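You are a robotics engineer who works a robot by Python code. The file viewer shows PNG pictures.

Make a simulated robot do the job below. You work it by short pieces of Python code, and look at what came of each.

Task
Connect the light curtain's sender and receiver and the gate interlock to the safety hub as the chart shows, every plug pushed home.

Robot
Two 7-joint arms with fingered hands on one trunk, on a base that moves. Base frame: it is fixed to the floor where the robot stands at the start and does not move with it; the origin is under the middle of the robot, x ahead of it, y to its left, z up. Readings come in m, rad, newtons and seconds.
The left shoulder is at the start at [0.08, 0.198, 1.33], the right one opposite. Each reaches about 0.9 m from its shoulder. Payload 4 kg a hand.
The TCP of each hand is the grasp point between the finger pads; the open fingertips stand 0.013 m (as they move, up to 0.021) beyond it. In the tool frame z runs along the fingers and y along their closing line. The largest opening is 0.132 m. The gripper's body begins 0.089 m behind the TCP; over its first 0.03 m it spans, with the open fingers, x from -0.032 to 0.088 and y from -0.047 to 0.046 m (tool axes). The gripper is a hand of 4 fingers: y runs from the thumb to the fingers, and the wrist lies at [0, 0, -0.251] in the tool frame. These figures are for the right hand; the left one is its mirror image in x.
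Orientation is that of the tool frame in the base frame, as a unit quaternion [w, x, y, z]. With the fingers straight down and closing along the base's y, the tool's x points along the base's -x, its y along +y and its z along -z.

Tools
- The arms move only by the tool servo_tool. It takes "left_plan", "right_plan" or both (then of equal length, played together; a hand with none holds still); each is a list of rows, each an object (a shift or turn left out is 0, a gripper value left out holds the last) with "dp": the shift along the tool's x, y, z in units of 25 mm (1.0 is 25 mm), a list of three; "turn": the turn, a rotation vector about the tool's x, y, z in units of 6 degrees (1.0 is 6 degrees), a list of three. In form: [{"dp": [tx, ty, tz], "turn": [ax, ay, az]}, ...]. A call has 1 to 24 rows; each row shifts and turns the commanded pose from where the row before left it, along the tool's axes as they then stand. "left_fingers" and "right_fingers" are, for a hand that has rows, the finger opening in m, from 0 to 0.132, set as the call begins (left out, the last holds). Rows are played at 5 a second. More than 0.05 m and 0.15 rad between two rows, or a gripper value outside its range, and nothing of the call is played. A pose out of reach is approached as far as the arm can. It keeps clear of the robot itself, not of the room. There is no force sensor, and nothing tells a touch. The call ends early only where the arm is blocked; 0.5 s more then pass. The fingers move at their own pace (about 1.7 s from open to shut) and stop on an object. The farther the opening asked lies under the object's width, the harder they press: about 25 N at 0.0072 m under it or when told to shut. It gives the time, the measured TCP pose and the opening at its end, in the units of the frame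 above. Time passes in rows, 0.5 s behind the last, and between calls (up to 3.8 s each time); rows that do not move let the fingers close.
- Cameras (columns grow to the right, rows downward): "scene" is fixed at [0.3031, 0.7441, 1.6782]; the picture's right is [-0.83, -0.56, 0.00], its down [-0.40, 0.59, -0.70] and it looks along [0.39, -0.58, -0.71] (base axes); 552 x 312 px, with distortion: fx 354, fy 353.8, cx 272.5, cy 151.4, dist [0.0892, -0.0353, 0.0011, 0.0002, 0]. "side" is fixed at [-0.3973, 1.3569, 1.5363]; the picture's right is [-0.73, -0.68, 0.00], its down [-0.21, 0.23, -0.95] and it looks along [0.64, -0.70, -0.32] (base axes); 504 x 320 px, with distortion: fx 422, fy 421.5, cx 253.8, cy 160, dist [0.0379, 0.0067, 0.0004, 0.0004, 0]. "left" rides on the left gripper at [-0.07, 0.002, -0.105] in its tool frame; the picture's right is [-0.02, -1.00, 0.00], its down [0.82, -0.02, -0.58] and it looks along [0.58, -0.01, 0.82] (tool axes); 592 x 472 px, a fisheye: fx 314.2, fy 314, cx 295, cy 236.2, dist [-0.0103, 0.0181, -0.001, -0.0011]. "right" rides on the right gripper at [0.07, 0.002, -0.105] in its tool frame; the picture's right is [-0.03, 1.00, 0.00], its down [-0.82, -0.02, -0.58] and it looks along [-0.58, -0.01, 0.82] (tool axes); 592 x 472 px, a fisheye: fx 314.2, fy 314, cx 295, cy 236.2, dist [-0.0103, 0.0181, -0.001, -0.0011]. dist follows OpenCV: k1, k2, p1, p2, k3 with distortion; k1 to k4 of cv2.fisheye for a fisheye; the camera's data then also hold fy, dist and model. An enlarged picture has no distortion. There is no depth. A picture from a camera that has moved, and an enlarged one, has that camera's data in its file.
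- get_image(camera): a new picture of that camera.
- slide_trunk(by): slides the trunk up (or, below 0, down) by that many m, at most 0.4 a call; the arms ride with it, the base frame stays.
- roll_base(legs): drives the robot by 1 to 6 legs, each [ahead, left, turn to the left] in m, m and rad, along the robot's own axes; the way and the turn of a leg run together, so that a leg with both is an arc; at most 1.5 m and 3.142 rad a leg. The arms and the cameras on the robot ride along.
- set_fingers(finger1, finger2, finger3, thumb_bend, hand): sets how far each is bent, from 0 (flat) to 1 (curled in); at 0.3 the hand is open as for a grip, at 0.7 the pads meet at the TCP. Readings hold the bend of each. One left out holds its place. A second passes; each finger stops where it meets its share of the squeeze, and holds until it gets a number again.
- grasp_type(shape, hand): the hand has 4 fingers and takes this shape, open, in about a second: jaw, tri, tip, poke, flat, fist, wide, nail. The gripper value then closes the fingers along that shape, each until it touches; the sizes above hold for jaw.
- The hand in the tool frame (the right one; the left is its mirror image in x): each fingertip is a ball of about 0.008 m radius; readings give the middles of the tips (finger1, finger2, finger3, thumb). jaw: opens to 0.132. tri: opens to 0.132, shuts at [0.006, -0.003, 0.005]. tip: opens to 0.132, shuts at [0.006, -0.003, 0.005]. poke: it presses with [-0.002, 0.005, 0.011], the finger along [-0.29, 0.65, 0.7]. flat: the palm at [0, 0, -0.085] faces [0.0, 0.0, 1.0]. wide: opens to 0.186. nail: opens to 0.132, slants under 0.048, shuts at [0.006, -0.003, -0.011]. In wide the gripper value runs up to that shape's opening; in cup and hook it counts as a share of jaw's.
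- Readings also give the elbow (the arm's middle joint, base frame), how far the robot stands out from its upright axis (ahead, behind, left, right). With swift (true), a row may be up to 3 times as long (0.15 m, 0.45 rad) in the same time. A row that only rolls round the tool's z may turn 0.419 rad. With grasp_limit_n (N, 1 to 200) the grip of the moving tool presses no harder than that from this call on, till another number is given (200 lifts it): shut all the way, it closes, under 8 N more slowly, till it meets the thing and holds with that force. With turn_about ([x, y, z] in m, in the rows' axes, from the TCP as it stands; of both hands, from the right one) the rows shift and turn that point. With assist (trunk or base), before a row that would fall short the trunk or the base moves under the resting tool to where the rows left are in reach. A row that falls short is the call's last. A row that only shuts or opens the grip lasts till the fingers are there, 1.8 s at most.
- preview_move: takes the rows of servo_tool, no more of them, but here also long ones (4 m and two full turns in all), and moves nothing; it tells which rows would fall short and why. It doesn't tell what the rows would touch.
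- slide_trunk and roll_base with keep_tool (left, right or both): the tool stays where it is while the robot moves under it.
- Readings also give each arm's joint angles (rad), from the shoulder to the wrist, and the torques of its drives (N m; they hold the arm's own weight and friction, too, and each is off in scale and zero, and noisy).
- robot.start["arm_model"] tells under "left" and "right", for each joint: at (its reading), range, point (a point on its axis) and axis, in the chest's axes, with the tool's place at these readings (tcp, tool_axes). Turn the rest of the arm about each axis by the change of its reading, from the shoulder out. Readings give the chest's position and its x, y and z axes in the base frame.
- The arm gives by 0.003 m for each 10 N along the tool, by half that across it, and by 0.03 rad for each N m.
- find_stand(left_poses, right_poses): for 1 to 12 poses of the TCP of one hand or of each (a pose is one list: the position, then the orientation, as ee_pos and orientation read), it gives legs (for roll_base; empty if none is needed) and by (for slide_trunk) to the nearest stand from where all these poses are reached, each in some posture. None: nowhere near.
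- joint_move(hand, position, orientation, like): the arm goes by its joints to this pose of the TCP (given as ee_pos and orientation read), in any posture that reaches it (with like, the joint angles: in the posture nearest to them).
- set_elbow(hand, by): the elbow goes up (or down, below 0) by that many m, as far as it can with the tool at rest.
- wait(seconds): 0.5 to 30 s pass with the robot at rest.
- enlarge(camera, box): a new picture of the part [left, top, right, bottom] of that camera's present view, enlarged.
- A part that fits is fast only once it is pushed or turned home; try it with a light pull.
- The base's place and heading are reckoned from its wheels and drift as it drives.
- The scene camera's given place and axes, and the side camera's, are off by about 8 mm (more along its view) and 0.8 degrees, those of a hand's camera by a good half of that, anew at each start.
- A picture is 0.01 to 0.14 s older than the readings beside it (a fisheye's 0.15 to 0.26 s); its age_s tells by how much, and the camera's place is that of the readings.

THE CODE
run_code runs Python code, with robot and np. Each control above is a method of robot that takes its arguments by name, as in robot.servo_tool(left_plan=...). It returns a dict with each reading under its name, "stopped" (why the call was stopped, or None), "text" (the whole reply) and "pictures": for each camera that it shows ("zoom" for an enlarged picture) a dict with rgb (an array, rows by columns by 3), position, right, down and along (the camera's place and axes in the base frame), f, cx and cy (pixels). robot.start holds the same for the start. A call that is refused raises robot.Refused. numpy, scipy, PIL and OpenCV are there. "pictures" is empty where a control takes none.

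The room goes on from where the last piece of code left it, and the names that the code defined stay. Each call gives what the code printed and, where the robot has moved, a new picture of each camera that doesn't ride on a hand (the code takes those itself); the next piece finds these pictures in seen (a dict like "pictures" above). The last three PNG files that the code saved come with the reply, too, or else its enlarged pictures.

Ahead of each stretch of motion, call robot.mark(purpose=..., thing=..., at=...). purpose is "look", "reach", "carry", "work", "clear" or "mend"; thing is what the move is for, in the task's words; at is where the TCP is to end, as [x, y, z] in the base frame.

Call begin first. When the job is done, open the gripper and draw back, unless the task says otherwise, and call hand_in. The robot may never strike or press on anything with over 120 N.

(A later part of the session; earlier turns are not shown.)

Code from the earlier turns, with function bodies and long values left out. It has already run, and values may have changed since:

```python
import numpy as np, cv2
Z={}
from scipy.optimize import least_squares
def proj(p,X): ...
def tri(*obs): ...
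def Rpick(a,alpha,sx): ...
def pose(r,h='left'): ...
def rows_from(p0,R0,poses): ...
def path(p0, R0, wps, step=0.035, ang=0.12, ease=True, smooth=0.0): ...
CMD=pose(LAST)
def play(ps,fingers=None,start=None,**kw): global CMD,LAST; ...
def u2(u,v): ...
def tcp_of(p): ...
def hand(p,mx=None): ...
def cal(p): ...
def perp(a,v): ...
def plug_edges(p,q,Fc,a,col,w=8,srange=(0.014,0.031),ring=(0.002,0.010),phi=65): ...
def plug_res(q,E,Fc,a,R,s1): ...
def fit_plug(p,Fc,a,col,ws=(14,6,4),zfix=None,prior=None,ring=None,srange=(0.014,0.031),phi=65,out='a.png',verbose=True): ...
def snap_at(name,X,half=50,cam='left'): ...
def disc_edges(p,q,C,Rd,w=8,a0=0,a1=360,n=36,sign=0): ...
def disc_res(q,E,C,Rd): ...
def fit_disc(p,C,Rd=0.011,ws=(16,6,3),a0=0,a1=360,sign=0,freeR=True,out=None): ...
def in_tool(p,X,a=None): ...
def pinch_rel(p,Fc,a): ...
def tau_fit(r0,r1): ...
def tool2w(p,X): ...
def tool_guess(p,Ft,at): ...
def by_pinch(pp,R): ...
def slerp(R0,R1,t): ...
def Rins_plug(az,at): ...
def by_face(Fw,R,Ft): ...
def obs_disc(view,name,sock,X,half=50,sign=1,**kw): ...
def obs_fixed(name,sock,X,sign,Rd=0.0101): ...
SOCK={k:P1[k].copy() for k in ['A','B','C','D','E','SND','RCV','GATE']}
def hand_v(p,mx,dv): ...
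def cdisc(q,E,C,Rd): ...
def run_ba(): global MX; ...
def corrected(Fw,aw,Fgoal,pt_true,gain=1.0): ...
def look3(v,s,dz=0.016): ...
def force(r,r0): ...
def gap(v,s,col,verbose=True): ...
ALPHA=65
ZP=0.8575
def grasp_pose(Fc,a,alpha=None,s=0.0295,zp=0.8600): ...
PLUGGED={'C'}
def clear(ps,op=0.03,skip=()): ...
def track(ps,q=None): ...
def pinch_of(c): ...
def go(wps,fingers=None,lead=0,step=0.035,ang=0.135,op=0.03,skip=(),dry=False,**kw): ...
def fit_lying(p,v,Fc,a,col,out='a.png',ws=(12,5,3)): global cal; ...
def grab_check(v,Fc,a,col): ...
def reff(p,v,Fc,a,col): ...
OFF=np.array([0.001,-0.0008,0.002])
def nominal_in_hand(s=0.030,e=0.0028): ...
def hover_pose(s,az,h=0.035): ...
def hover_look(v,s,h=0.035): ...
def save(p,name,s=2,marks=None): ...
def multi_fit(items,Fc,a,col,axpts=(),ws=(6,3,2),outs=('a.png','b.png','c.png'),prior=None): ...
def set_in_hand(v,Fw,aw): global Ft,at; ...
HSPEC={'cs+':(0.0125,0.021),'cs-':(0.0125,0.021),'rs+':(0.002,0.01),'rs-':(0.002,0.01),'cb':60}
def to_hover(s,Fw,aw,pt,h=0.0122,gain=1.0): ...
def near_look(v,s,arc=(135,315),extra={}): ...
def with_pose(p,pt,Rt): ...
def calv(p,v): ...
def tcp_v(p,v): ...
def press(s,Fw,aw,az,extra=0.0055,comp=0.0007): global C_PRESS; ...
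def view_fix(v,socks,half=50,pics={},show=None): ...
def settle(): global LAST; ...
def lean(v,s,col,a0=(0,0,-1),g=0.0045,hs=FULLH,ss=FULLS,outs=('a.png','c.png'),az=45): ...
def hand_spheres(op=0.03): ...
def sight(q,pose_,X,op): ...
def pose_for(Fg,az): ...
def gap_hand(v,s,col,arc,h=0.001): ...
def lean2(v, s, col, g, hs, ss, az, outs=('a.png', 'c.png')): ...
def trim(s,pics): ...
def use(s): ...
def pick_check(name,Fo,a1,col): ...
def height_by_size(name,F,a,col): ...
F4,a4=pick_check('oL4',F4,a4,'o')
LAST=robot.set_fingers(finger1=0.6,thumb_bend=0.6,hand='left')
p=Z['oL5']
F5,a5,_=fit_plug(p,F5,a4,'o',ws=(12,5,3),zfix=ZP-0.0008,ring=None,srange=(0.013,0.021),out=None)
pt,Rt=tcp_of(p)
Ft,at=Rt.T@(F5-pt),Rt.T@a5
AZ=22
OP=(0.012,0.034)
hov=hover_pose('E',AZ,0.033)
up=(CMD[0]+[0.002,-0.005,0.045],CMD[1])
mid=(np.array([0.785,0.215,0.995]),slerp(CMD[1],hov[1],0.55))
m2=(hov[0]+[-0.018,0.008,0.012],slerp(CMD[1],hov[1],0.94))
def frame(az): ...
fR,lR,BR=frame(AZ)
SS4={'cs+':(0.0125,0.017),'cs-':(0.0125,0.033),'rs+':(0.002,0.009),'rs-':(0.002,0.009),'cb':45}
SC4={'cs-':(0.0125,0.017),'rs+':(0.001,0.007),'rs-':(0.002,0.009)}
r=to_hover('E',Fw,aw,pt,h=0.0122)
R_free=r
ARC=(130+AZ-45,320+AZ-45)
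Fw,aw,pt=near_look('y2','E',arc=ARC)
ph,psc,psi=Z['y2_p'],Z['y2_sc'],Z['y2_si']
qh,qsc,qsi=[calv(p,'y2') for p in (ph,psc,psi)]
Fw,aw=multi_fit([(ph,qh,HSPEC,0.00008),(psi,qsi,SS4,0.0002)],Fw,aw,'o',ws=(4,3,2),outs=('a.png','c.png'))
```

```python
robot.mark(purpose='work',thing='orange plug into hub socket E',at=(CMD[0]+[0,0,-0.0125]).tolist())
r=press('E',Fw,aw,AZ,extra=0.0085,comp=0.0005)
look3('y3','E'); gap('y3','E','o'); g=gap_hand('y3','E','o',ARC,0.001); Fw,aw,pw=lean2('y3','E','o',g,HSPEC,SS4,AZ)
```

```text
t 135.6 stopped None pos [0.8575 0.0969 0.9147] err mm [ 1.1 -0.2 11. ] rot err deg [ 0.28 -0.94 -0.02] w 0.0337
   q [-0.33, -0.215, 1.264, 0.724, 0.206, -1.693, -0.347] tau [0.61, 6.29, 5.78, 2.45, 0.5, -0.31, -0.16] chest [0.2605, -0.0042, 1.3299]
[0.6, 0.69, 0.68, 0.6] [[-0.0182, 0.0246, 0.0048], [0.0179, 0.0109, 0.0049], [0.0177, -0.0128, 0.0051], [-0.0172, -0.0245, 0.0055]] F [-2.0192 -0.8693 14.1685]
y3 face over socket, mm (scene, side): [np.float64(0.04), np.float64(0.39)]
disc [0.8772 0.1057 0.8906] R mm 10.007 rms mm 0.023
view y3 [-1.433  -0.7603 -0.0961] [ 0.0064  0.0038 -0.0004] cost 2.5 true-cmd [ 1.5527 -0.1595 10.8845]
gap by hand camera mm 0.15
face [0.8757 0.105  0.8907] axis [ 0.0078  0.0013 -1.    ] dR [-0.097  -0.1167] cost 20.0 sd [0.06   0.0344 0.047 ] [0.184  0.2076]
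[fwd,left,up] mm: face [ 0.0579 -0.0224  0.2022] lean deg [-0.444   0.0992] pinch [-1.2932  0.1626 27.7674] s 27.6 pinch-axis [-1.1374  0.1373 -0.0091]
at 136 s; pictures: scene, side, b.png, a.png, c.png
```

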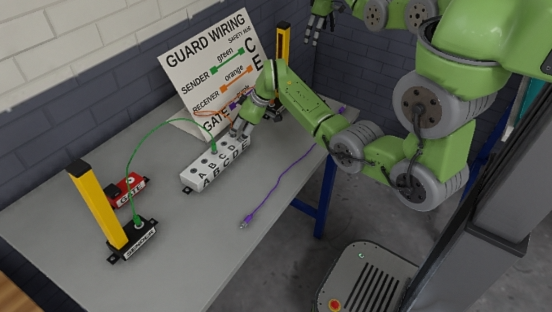

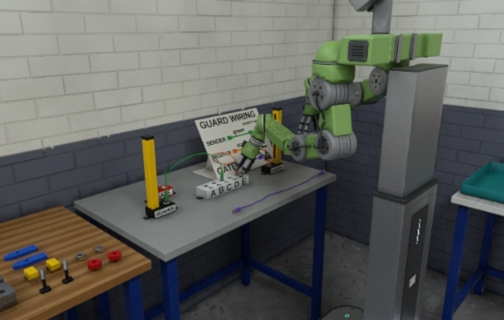

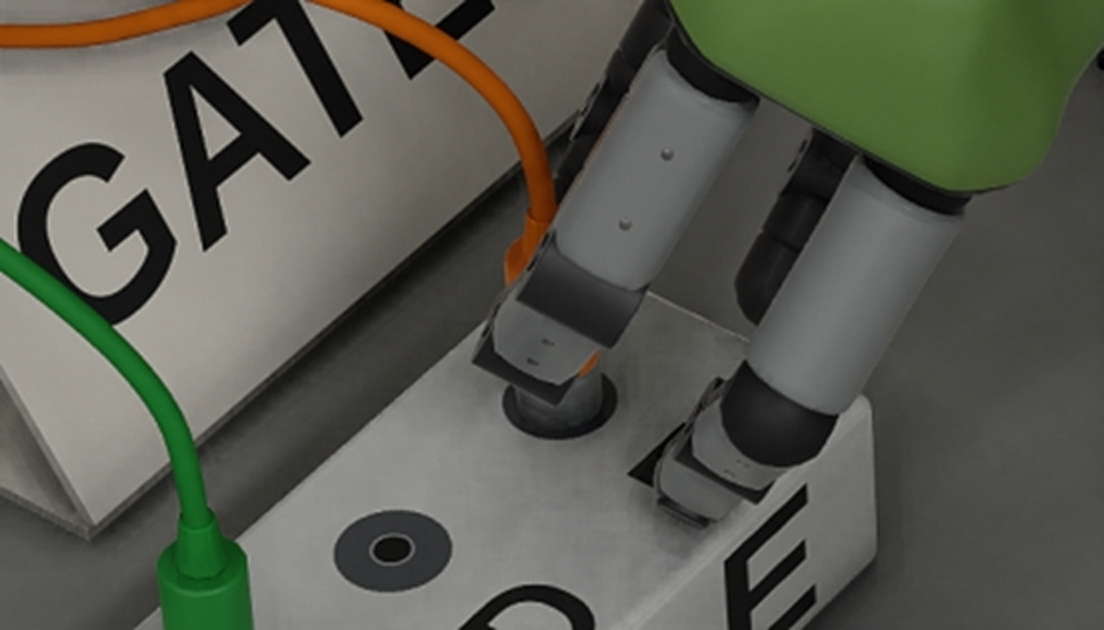

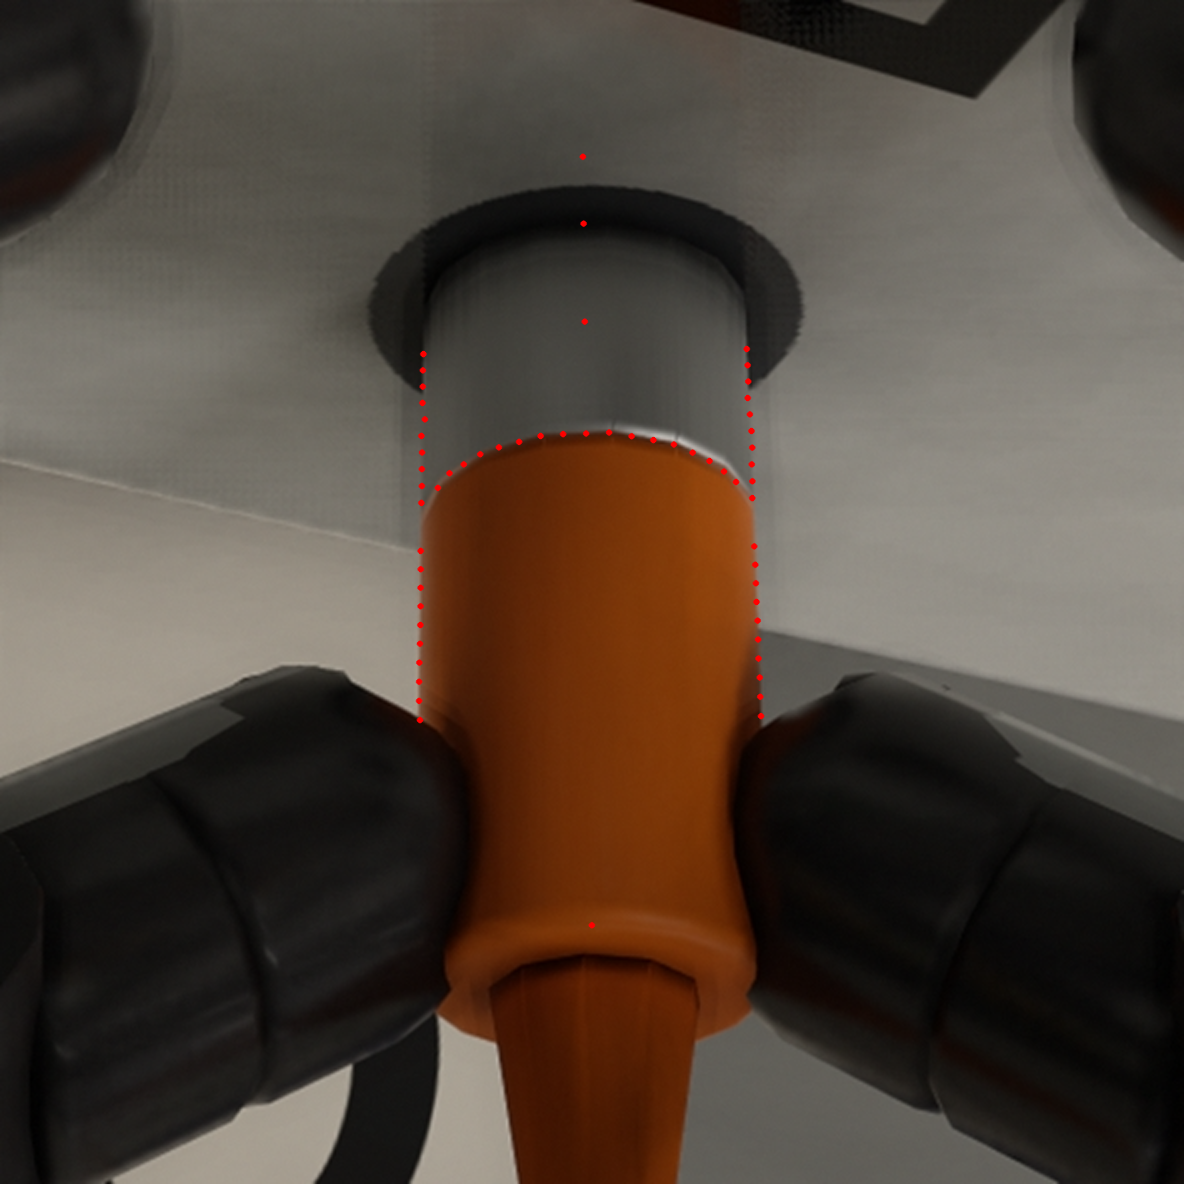

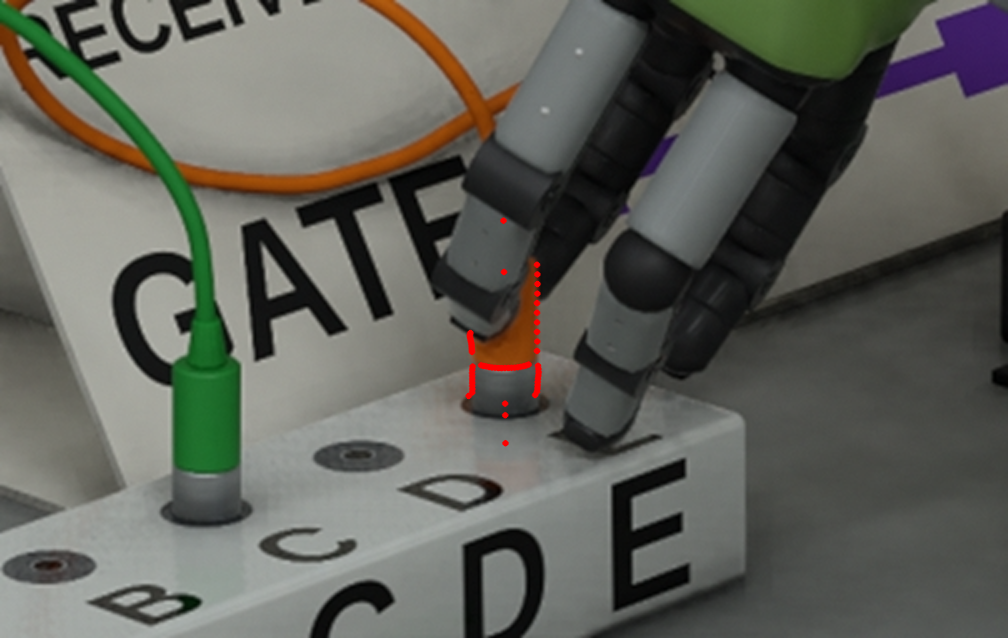

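```python
c0,Rr=CMD
robot.mark(purpose='work',thing='light pull on the orange plug in socket E',at=(c0+[0,0,0.0115]).tolist())
r=play([(c0+0.0002*fR+[0,0,0.0045],Rr),(c0+0.0006*fR+[0,0,0.009],Rr),(c0+0.0008*fR+[0,0,0.0115],Rr)]); print('F',force(r,R_free))
look3('y4','E'); gap('y4','E','o'); PLUGGED.add('E'); use(None)
def cable3d(p1,p2,col,A,B,n=24,L=0.53,init=None):
    from scipy.ndimage import distance_transform_edt
    from scipy.spatial import cKDTree
    qs=[cal(p1),cal(p2)]; pts=[]
    for p in (p1,p2):
        im=p['rgb'].astype(float); R_,G_,B_=im[...,0],im[...,1],im[...,2]
        m={'g':(G_>R_*1.6)&(G_>B_*1.5)&(G_>50),'p':(B_>G_*1.8)&(R_>G_*1.3)&(B_>50),'o':(R_>G_*1.6)&(R_>B_*3)&(R_>70)}[col]
        vv,uu=np.nonzero(m); pts.append(np.c_[uu,vv].astype(float))
    tr=[cKDTree(x) for x in pts]; t=np.linspace(0,1,n)
    X0=init if init is not None else np.array(A)+(np.array(B)-A)*t[:,None]+np.sin(np.pi*t)[:,None]**0.7*np.array([0.12,0,0.08])
    def rs(x):
        X=np.vstack([A,x.reshape(-1,3),B]); r=[]
        for q,T in zip(qs,tr): r+=list(T.query(proj(q,X))[0]/3)
        d=np.linalg.norm(np.diff(X,axis=0),axis=1); r+=list((d-L/(n-1))/0.001)+list(np.diff(X,2,axis=0).ravel()/0.006)
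        return np.array(r)
    s=least_squares(rs,X0[1:-1].ravel(),x_scale=0.01,max_nfev=200); X=np.vstack([A,s.x.reshape(-1,3),B]); print('cost',s.cost); return X
def u2p(p,pts): return np.array([u2(*x) for x in pts])
p1,p2=Z['arch_sc'],Z['arch_si']
c1=u2p(p1,[(378,455),(358,390),(345,320),(343,265),(365,215),(400,165),(445,120),(500,85),(555,75),(610,92),(650,118),(672,145),(678,168)])
c2=u2p(p2,[(275,440),(276,380),(275,320),(271,287),(285,287),(320,257),(380,212),(440,176),(510,150),(580,141),(640,165),(690,210),(708,255),(710,280)])
def dense(c): return np.vstack([np.linspace(a,b,12,endpoint=False) for a,b in zip(c[:-1],c[1:])]+[c[-1:]])
d2=dense(c2); out=[]
for uv in c1:
    best=min(((tri((cal(p1),*uv),(cal(p2),*w))) for w in d2),key=lambda z:z[1][0]); out.append(best[0]); print(best)
```

```text
t 136.4 stopped None pos [0.8581 0.0977 0.9161] err mm [0.9 0.3 0.9] rot err deg [ 0.08  0.1  -0.02] w 0.0337
   q [-0.328, -0.213, 1.276, 0.719, 0.223, -1.719, -0.342] tau [-0.17, 18.4, 12.66, 8.4, -0.41, 0.1, -0.15] chest [0.264, -0.0042, 1.3301]
F [ 0.4529  0.4435 -2.5817]
y4 face over socket, mm (scene, side): [np.float64(1.12), np.float64(0.34)]
(array([0.7637, 0.5387, 1.0574]), [0.0002, 0.0002])
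(array([0.8745, 0.4865, 0.9721]), [0.0, 0.0])
(array([0.9152, 0.4584, 0.9834]), [0.0, 0.0])
(array([0.9757, 0.4172, 0.9595]), [0.0001, 0.0001])
(array([1.1628, 0.2935, 0.7931]), [0.0001, 0.0001])
(array([1.0161, 0.3311, 0.9634]), [0.0006, 0.0006])
(array([1.0052, 0.2909, 0.9831]), [0.0004, 0.0004])
(array([0.9899, 0.2493, 0.9946]), [0.0003, 0.0003])
(array([0.9573, 0.2245, 1.0028]), [0.0007, 0.0007])
(array([0.9177, 0.2102, 0.9959]), [0.0006, 0.0006])
(array([0.8941, 0.1959, 0.9722]), [0.0004, 0.0004])
(array([0.9004, 0.1728, 0.9236]), [0.0001, 0.0001])
(array([0.8598, 0.2095, 0.9501]), [0.0007, 0.0007])
at 136 s; pictures: scene, side, a.png, b.png, c.png
```

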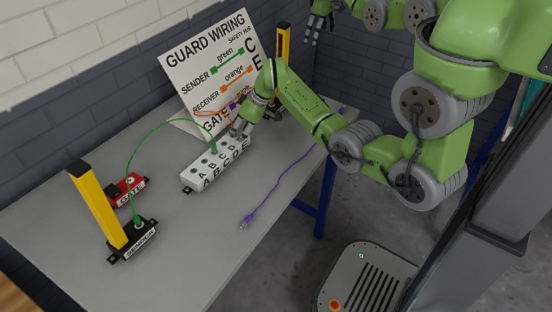

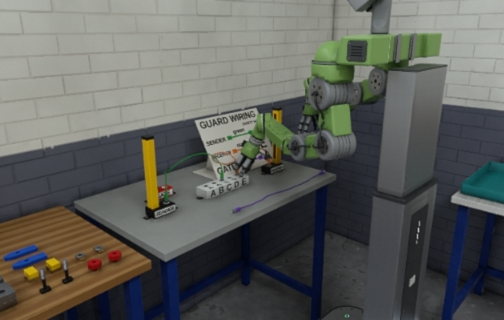

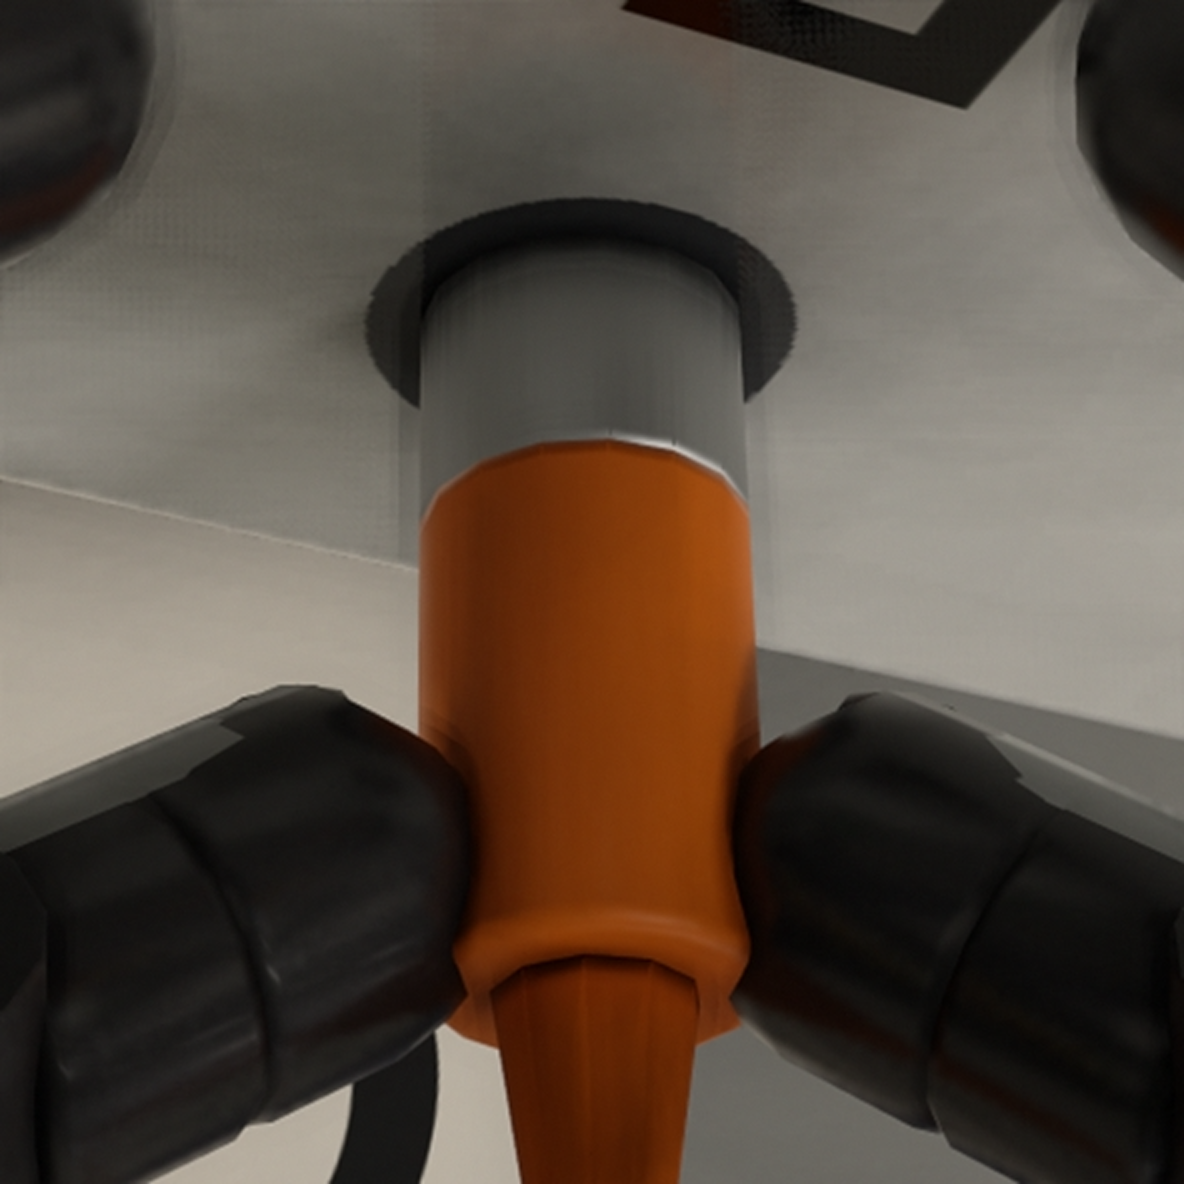

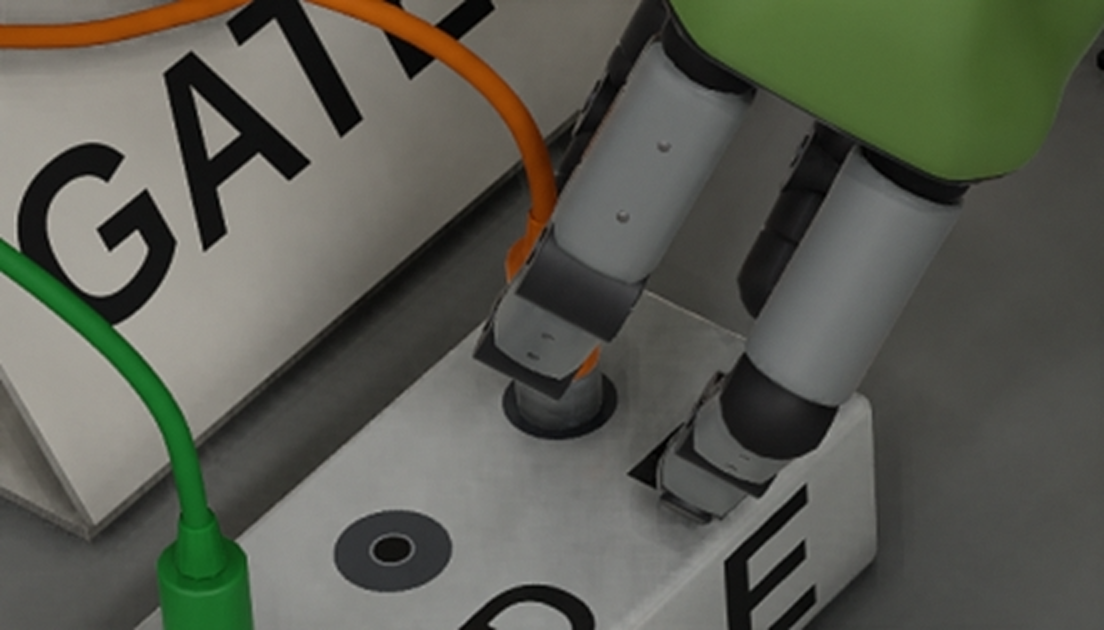

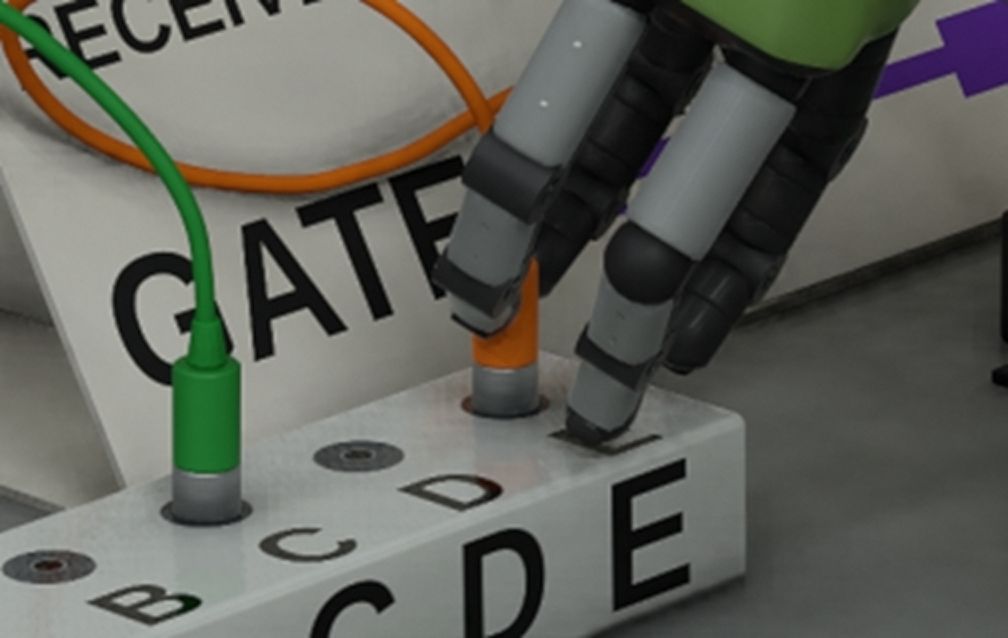

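```python
GREEN=np.array([[.8644,.4978,.93],[.8745,.4865,.972],[.915,.458,.983],[.976,.417,.96],[1.008,.372,.953],[1.016,.331,.963],[1.005,.291,.983],[.99,.249,.995],[.957,.2245,1.003],[.918,.21,.996],[.894,.196,.972],[.8753,.1967,.935]])
p=snap_at('pL_sc',np.array([0.659,0.322,ZP]),20,'scene'); F_pL,a_pL,_=fit_plug(p,[0.659,0.338,ZP],[0,1,0],'p',ws=(20,10,5,3),zfix=ZP,out='a.png')
pA=[snap_at('A0_si',SOCK['A'],18,'side'),snap_at('A0_sc',SOCK['A'],25,'scene')]; trim('A',pA)
pG=[snap_at('G0_si',SOCK['GATE'],18,'side'),snap_at('G0_sc',SOCK['GATE'],25,'scene')]; save(pG[0],'b.png',marks=proj(cal(pG[0]),[SOCK['GATE']])); save(pG[1],'c.png',marks=proj(cal(pG[1]),[SOCK['GATE']])); use(None)
G=grasp_pose(F_pL,a_pL,zp=0.8590); Ft0,at0=nominal_in_hand(e=0.0012)
Rr=CMD[1]; w1=(CMD[0]-0.045*Rr[:,2],Rr); pre=(G[0]+[0,0,0.026]-OFF,G[1])
w2=(np.array([0.77,0.135,0.99]),slerp(Rr,G[1],0.3)); w3=(np.array([0.665,0.28,0.945]),slerp(Rr,G[1],0.92))
ps=[CMD]+path(*CMD,[w1,w2,w3,pre],step=0.042,ang=0.135); print(len(ps),clear(ps+[G])); q1,*rest=track(ps+[G]); print(q1,rest)
print(robot.preview_move(left_plan=rows_from(*CMD,ps+[G]))['text'][:100])
for az in (10,20,30):
    R=Rins_plug(az,at0); home=(SOCK['A']-R@Ft0,R)
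    up=(G[0]+[0,-0.005,0.045],G[1]); mid=(np.array([0.76,0.3,0.99]),slerp(G[1],R,0.6)); hov=(home[0]+[0,0,0.035],R)
    ps2=path(*G,[up,mid,hov,home],step=0.035,ang=0.135); q2,*rest=track(ps2,q1)
    print(az,len(ps2),q2,rest,clear(ps2,(0.012,0.034)),clear([home],(0.03,0.03)))
    for h in (0.002,0.012): print('   ',h,sight(q2,home,SOCK['A']+[0,0,h],(0.012,0.034)))
```

```text
plug face [0.6587 0.34   0.8575] axis [-0.0047  1.      0.    ] rms mm 0.105
disc [0.8774 0.286  0.8889] R mm 10.007 rms mm 0.032
disc [0.8715 0.2907 0.8947] R mm 10.007 rms mm 0.025
trim A {'side': array([0.1427, 0.0402, 0.2145]), 'scene': array([0.2355, 0.1296, 0.096 ])}
21 {'table': (np.float64(-0.5), 21, [0.018, 0.023, 0.005]), 'hub': (np.float64(3.3), 0, [-0.018, 0.023, 0.005]), 'plugE': (np.float64(3.9), 0, [0.018, -0.023, 0.005])}
[-0.3276 -0.4973  1.0484  0.888  -0.2521 -2.2812 -2.0491] [np.float64(0.0), array([0.38, 0.18, 1.06]), array([0.66, 0.09, 0.98])]
every row is in reach
left fingertips at the last pose, as now bent (base frame): [[0.634, 0.325, 0.
10 20 [ 0.1752 -0.2089  1.0595  1.0406  0.5409 -1.7544 -1.0301] [np.float64(0.0), array([0.45, 0.21, 1.08]), array([0.75, 0.27, 1.15])] {'table': (np.float64(18.5), 0, [0.018, 0.014, 0.005]), 'hub': (np.float64(5.8), 19, [-0.018, 0.025, 0.005])} {'hub': (np.float64(5.8), 0, [-0.018, 0.023, 0.005])}
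    0.002 {'scene': (np.float64(4.2), 12), 'side': (np.float64(-5.0), 39)}
    0.012 {'scene': (np.float64(-0.2), 12), 'side': (np.float64(-3.3), 41)}
20 21 [ 0.1229 -0.2029  1.0669  1.021   0.4478 -1.7601 -0.8108] [np.float64(0.0), array([0.46, 0.21, 1.08]), array([0.76, 0.25, 1.15])] {'table': (np.float64(18.3), 0, [0.018, 0.014, 0.005]), 'hub': (np.float64(5.8), 20, [-0.018, 0.025, 0.005]), 'plugC': (np.float64(24.8), 20, [-0.018, 0.044, -0.032])} {'hub': (np.float64(5.8), 0, [-0.018, 0.023, 0.005]), 'plugC': (np.float64(26.1), 0, [-0.018, 0.042, -0.032])}
    0.002 {'scene': (np.float64(0.9), 15), 'side': (np.float64(4.2), 39)}
    0.012 {'scene': (np.float64(-3.3), 18), 'side': (np.float64(4.1), 12)}
30 22 [ 0.0739 -0.1787  1.0742  0.9761  0.368  -1.7826 -0.5868] [np.float64(0.0), array([0.46, 0.2 , 1.09]), array([0.77, 0.23, 1.15])] {'table': (np.float64(18.2), 0, [0.018, 0.014, 0.005]), 'hub': (np.float64(5.8), 21, [-0.018, 0.025, 0.005]), 'plugC': (np.float64(14.7), 21, [-0.018, 0.044, -0.032])} {'hub': (np.float64(5.8), 0, [-0.018, 0.023, 0.005]), 'plugC': (np.float64(15.8), 0, [-0.018, 0.044, -0.043])}
    0.002 {'scene': (np.float64(-3.4), 15), 'side': (np.float64(12.0), 12)}
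    0.012 {'scene': (np.float64(-8.0), 17), 'side': (np.float64(3.0), 12)}
at 136 s; pictures: scene, side, a.png, b.png, c.png
```

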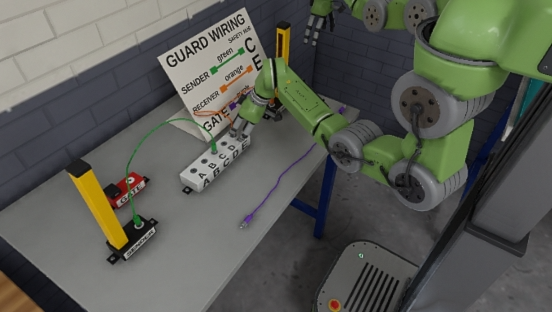

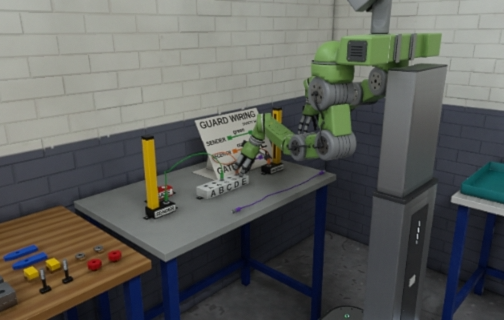

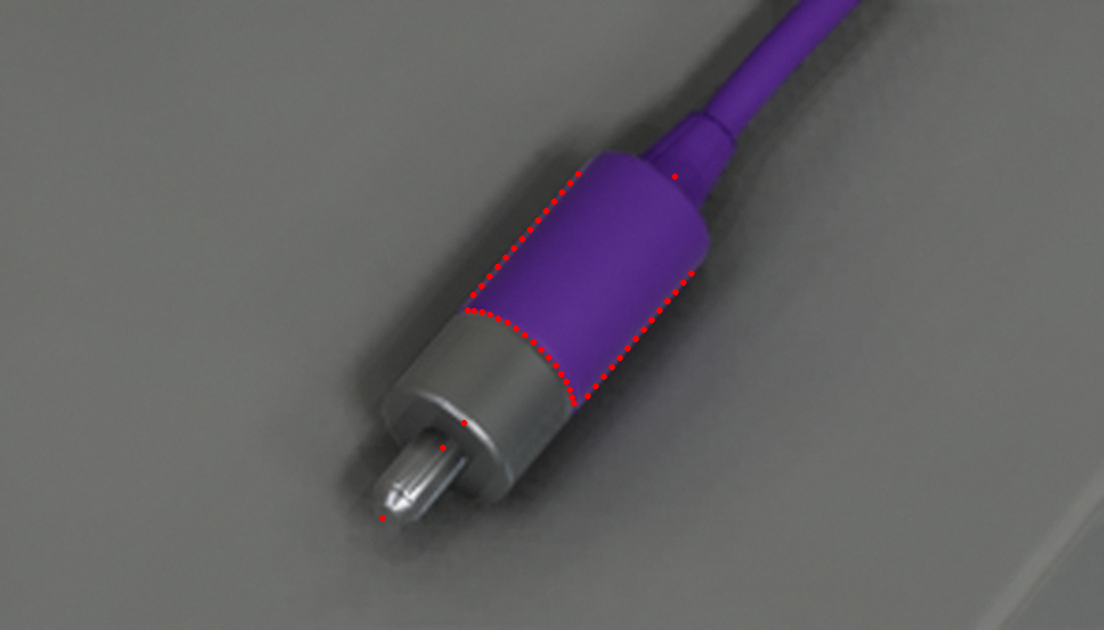

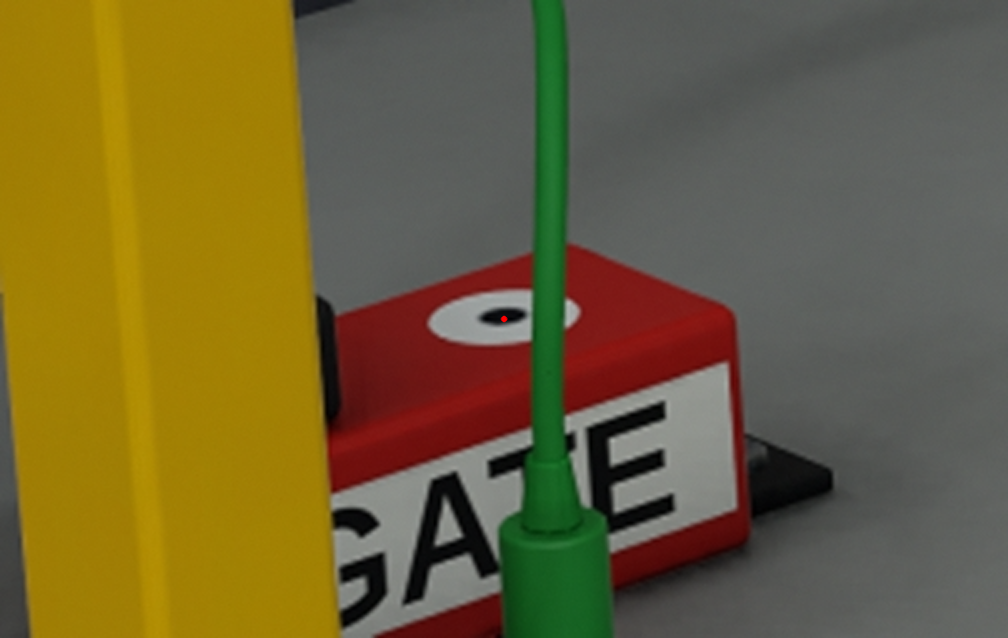

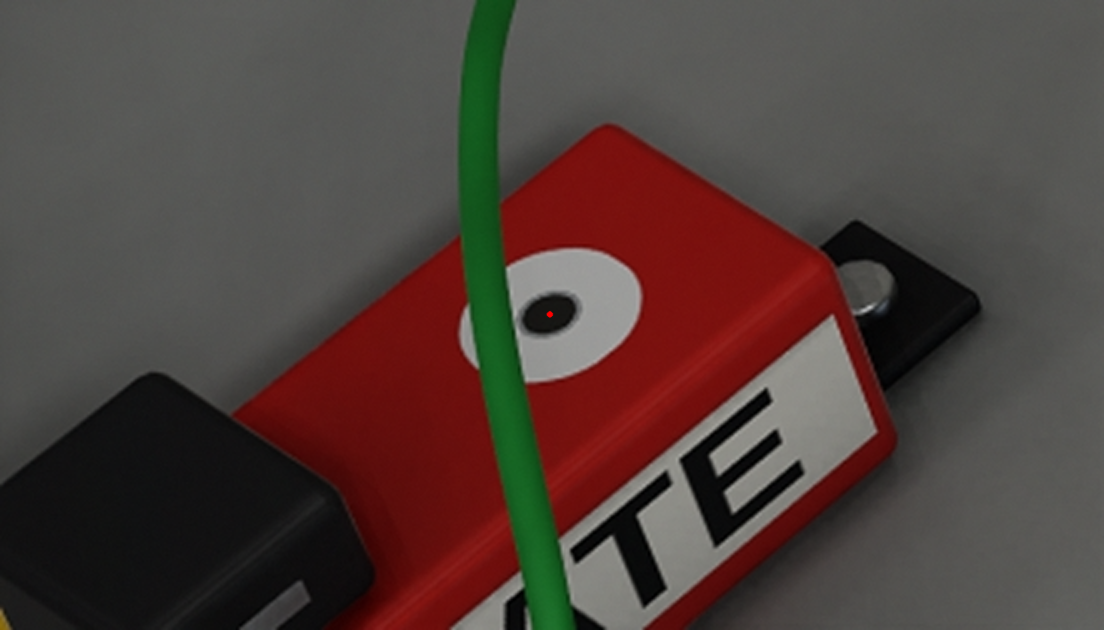

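```python
robot.mark(purpose='clear',thing='orange plug in socket E',at=w1[0].tolist())
robot.mark(purpose='reach',thing='purple cable, plug for hub socket A',at=pre[0].tolist())
r=play(ps,fingers=0.03); settle(); print(LAST['left_bend'],LAST['left_fingertips'])
p=snap_at('pL1',F_pL-0.015*a_pL,60); F1,a1,_=fit_plug(p,F_pL,a_pL,'p',ws=(30,10,5,3),zfix=ZP,ring=None,out='a.png'); print('scene said',F_pL,a_pL)
print('cam tcp - reading',(tcp_of(p)[0]-pose(LAST)[0])*1e3,'reading-cmd',(pose(LAST)[0]-CMD[0])*1e3)
v=height_by_size('pL1',F1,a1,'p'); print('cmd pinch over axis',(pinch_of(CMD)[2]-ZP)*1e3)
use('E'); look=snap_at('Ef_si',SOCK['E']+[0,0,0.02],25,'side'); l2=snap_at('Ef_sc',SOCK['E']+[0,0,0.02],30,'scene'); gap('Ef','E','o'); save(l2,'c.png',s=1); use(None)
```

```text
t 141.7 stopped None pos [0.6583 0.3142 0.9038] err mm [ 0.5 -0.2  2.4] rot err deg [ 0.11  0.12 -0.  ] w 0.0303
   q [-0.33, -0.59, 1.225, 0.822, -0.239, -2.304, -2.046] tau [0.03, 7.85, 9.25, 6.49, -0.87, -0.62, -0.1] chest [0.2621, -0.0034, 1.334]
[0.61, 0.61, 0.61, 0.61] [[-0.0182, 0.0227, 0.0052], [0.0177, 0.0227, 0.0042], [0.0182, -0.0226, 0.0052], [-0.0176, -0.0233, 0.0043]]
plug face [0.6592 0.3387 0.8575] axis [-0.0044  1.      0.0001] rms mm 0.05
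scene said [0.6587 0.34   0.8575] [-0.0047  1.      0.    ]
cam tcp - reading [-0.5146 -1.659   0.0535] reading-cmd [ 0.4033 -0.1528  2.0734]
pL1 pinch rel face by size [-29.8283   1.6299  28.7088]
cmd pinch over axis 25.499999999999968
Ef face over socket, mm (scene, side): [np.float64(0.3), np.float64(0.4)]
at 142 s; pictures: scene, side, a.png, c.png
```

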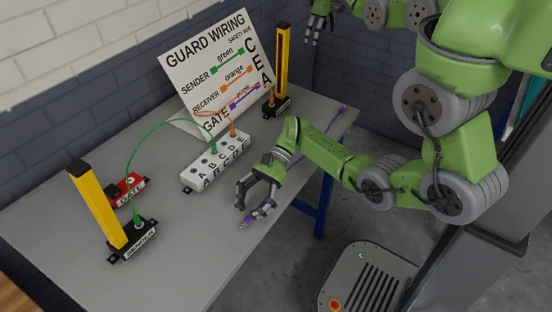

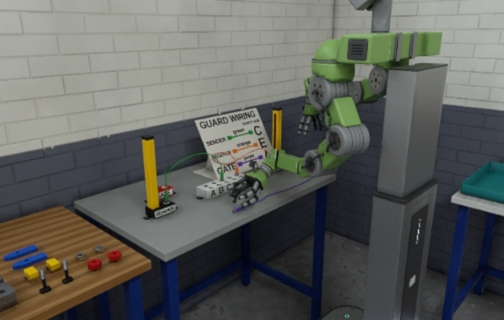

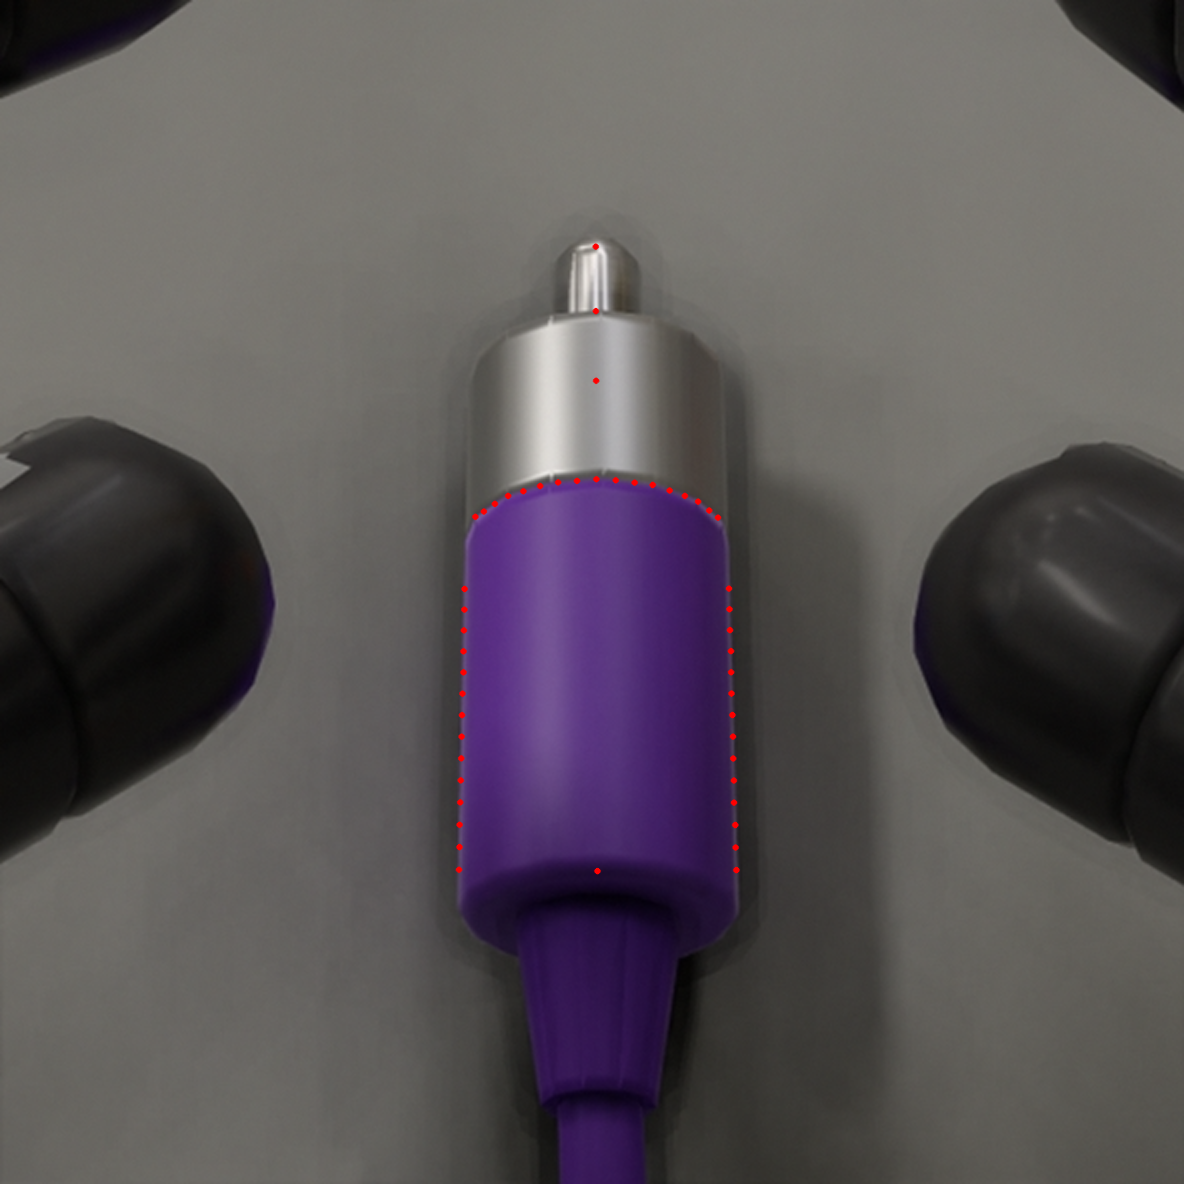

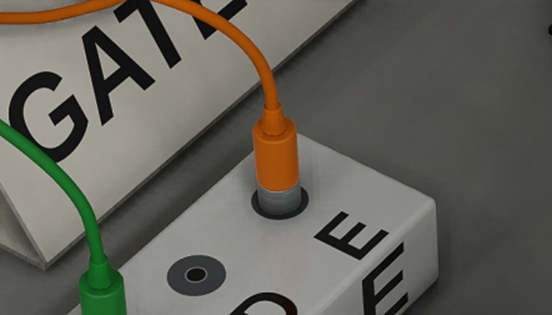

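```python
def descend(v,a1,along=-32.0,up=2.4):
    l=np.array([-a1[1],a1[0],0]); d=((along-v[0])*a1+(-0.2-v[1])*l+np.array([0,0,up-v[2]]))*1e-3
    Rr=pose(LAST)[1]; Rw=Rpick([a1[0],a1[1],0],ALPHA,-1); Rn=slerp(CMD[1],Rw@Rr.T@CMD[1],0.8)
    g=by_pinch(pinch_of(CMD)+d,Rn); print('goal',g[0],clear([(g[0]+OFF,g[1])]))
    return play(path(*CMD,[g],step=0.011,ang=0.05)+[g])
robot.mark(purpose='reach',thing='purple cable, plug for hub socket A',at=G[0].tolist())
r=descend(v,a1)
F2,a2=pick_check('pL2',F1,a1,'p'); v=height_by_size('pL2',F2,a2,'p')
psi=snap_at('pL2_si',F2-0.025*a2,16,'side'); save(psi,'b.png')
```

```text
goal [0.6596 0.3122 0.8751] {'table': (np.float64(-0.8), 0, [0.018, 0.023, 0.005])}
t 143.1 stopped None pos [0.66   0.3123 0.877 ] err mm [0.4 0.1 1.9] rot err deg [0.36 0.11 0.21] w 0.0304
   q [-0.335, -0.525, 1.157, 0.757, -0.255, -2.257, -2.011] tau [0.56, 8.2, 9.8, 6.24, -0.67, -0.55, -0.14] chest [0.2622, -0.0034, 1.334]
far tips [0.6373 0.3085 0.8592] [0.6826 0.3096 0.8583]
plug face [0.6591 0.3366 0.8575] axis [0.0013 1.     0.0001] rms mm 0.173
cam tcp [0.6591 0.31   0.8776] pinch rel face [along,left,up] [-29.6755  -0.1246   1.6882] yaw off -0.5087588491183527
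pL2 pinch rel face by size [-32.23     0.072    5.2315]
at 143 s; pictures: scene, side, a.png, b.png
```

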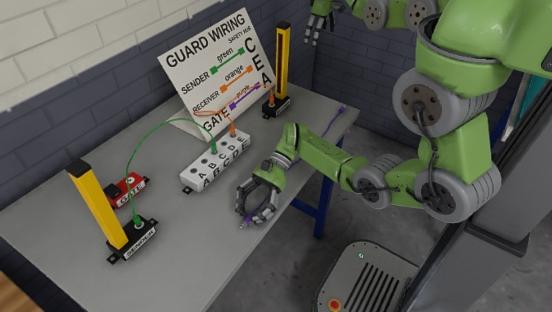

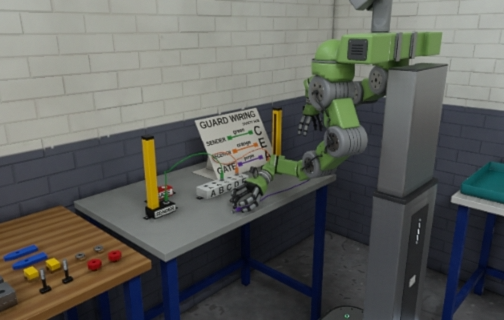

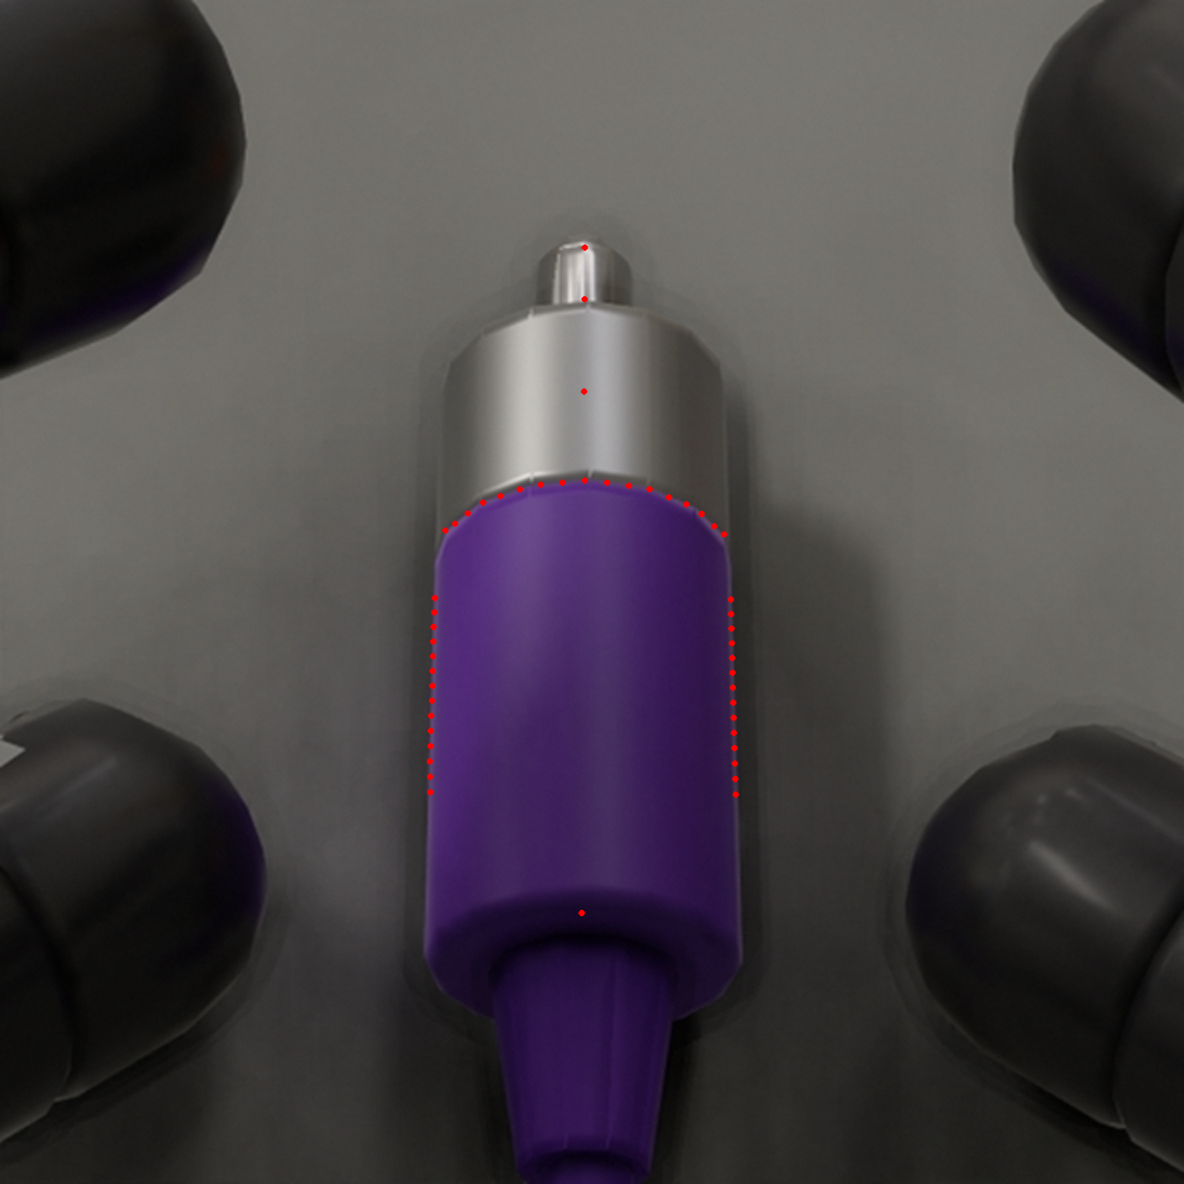

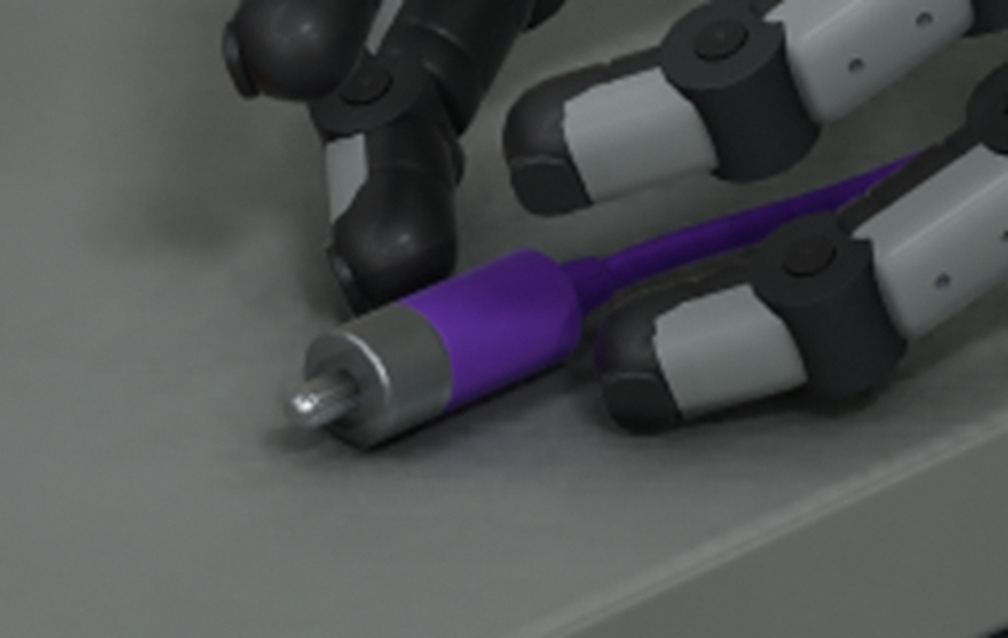

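```python
def ball_overlay(p,pr,Rr,out):
    q=cal(p); M=[]
    for T in ([0.018,0.023,0.0052],[0.018,-0.023,0.0052],[-0.018,0.023,0.0052]):
        C=pr+Rr@np.array(T); d=C-q['position']; d/=np.linalg.norm(d); e1=np.cross(d,[0,0,1]); e1/=np.linalg.norm(e1); e2=np.cross(d,e1)
        an=np.linspace(0,2*np.pi,24,endpoint=False); M.append(proj(q,C+0.008*(np.cos(an)[:,None]*e1+np.sin(an)[:,None]*e2)))
    save(p,out,marks=np.vstack(M))
ball_overlay(Z['pL2_si'],np.array([0.6598,0.3118,0.8772]),pose(LAST)[1],'a.png')
ball_overlay(Z['oL3_si'],np.array([0.7243,0.3591,0.8768]),Z['oL3']['tcp'][1],'b.png')
```

```text
at 143 s; pictures: a.png, b.png
```

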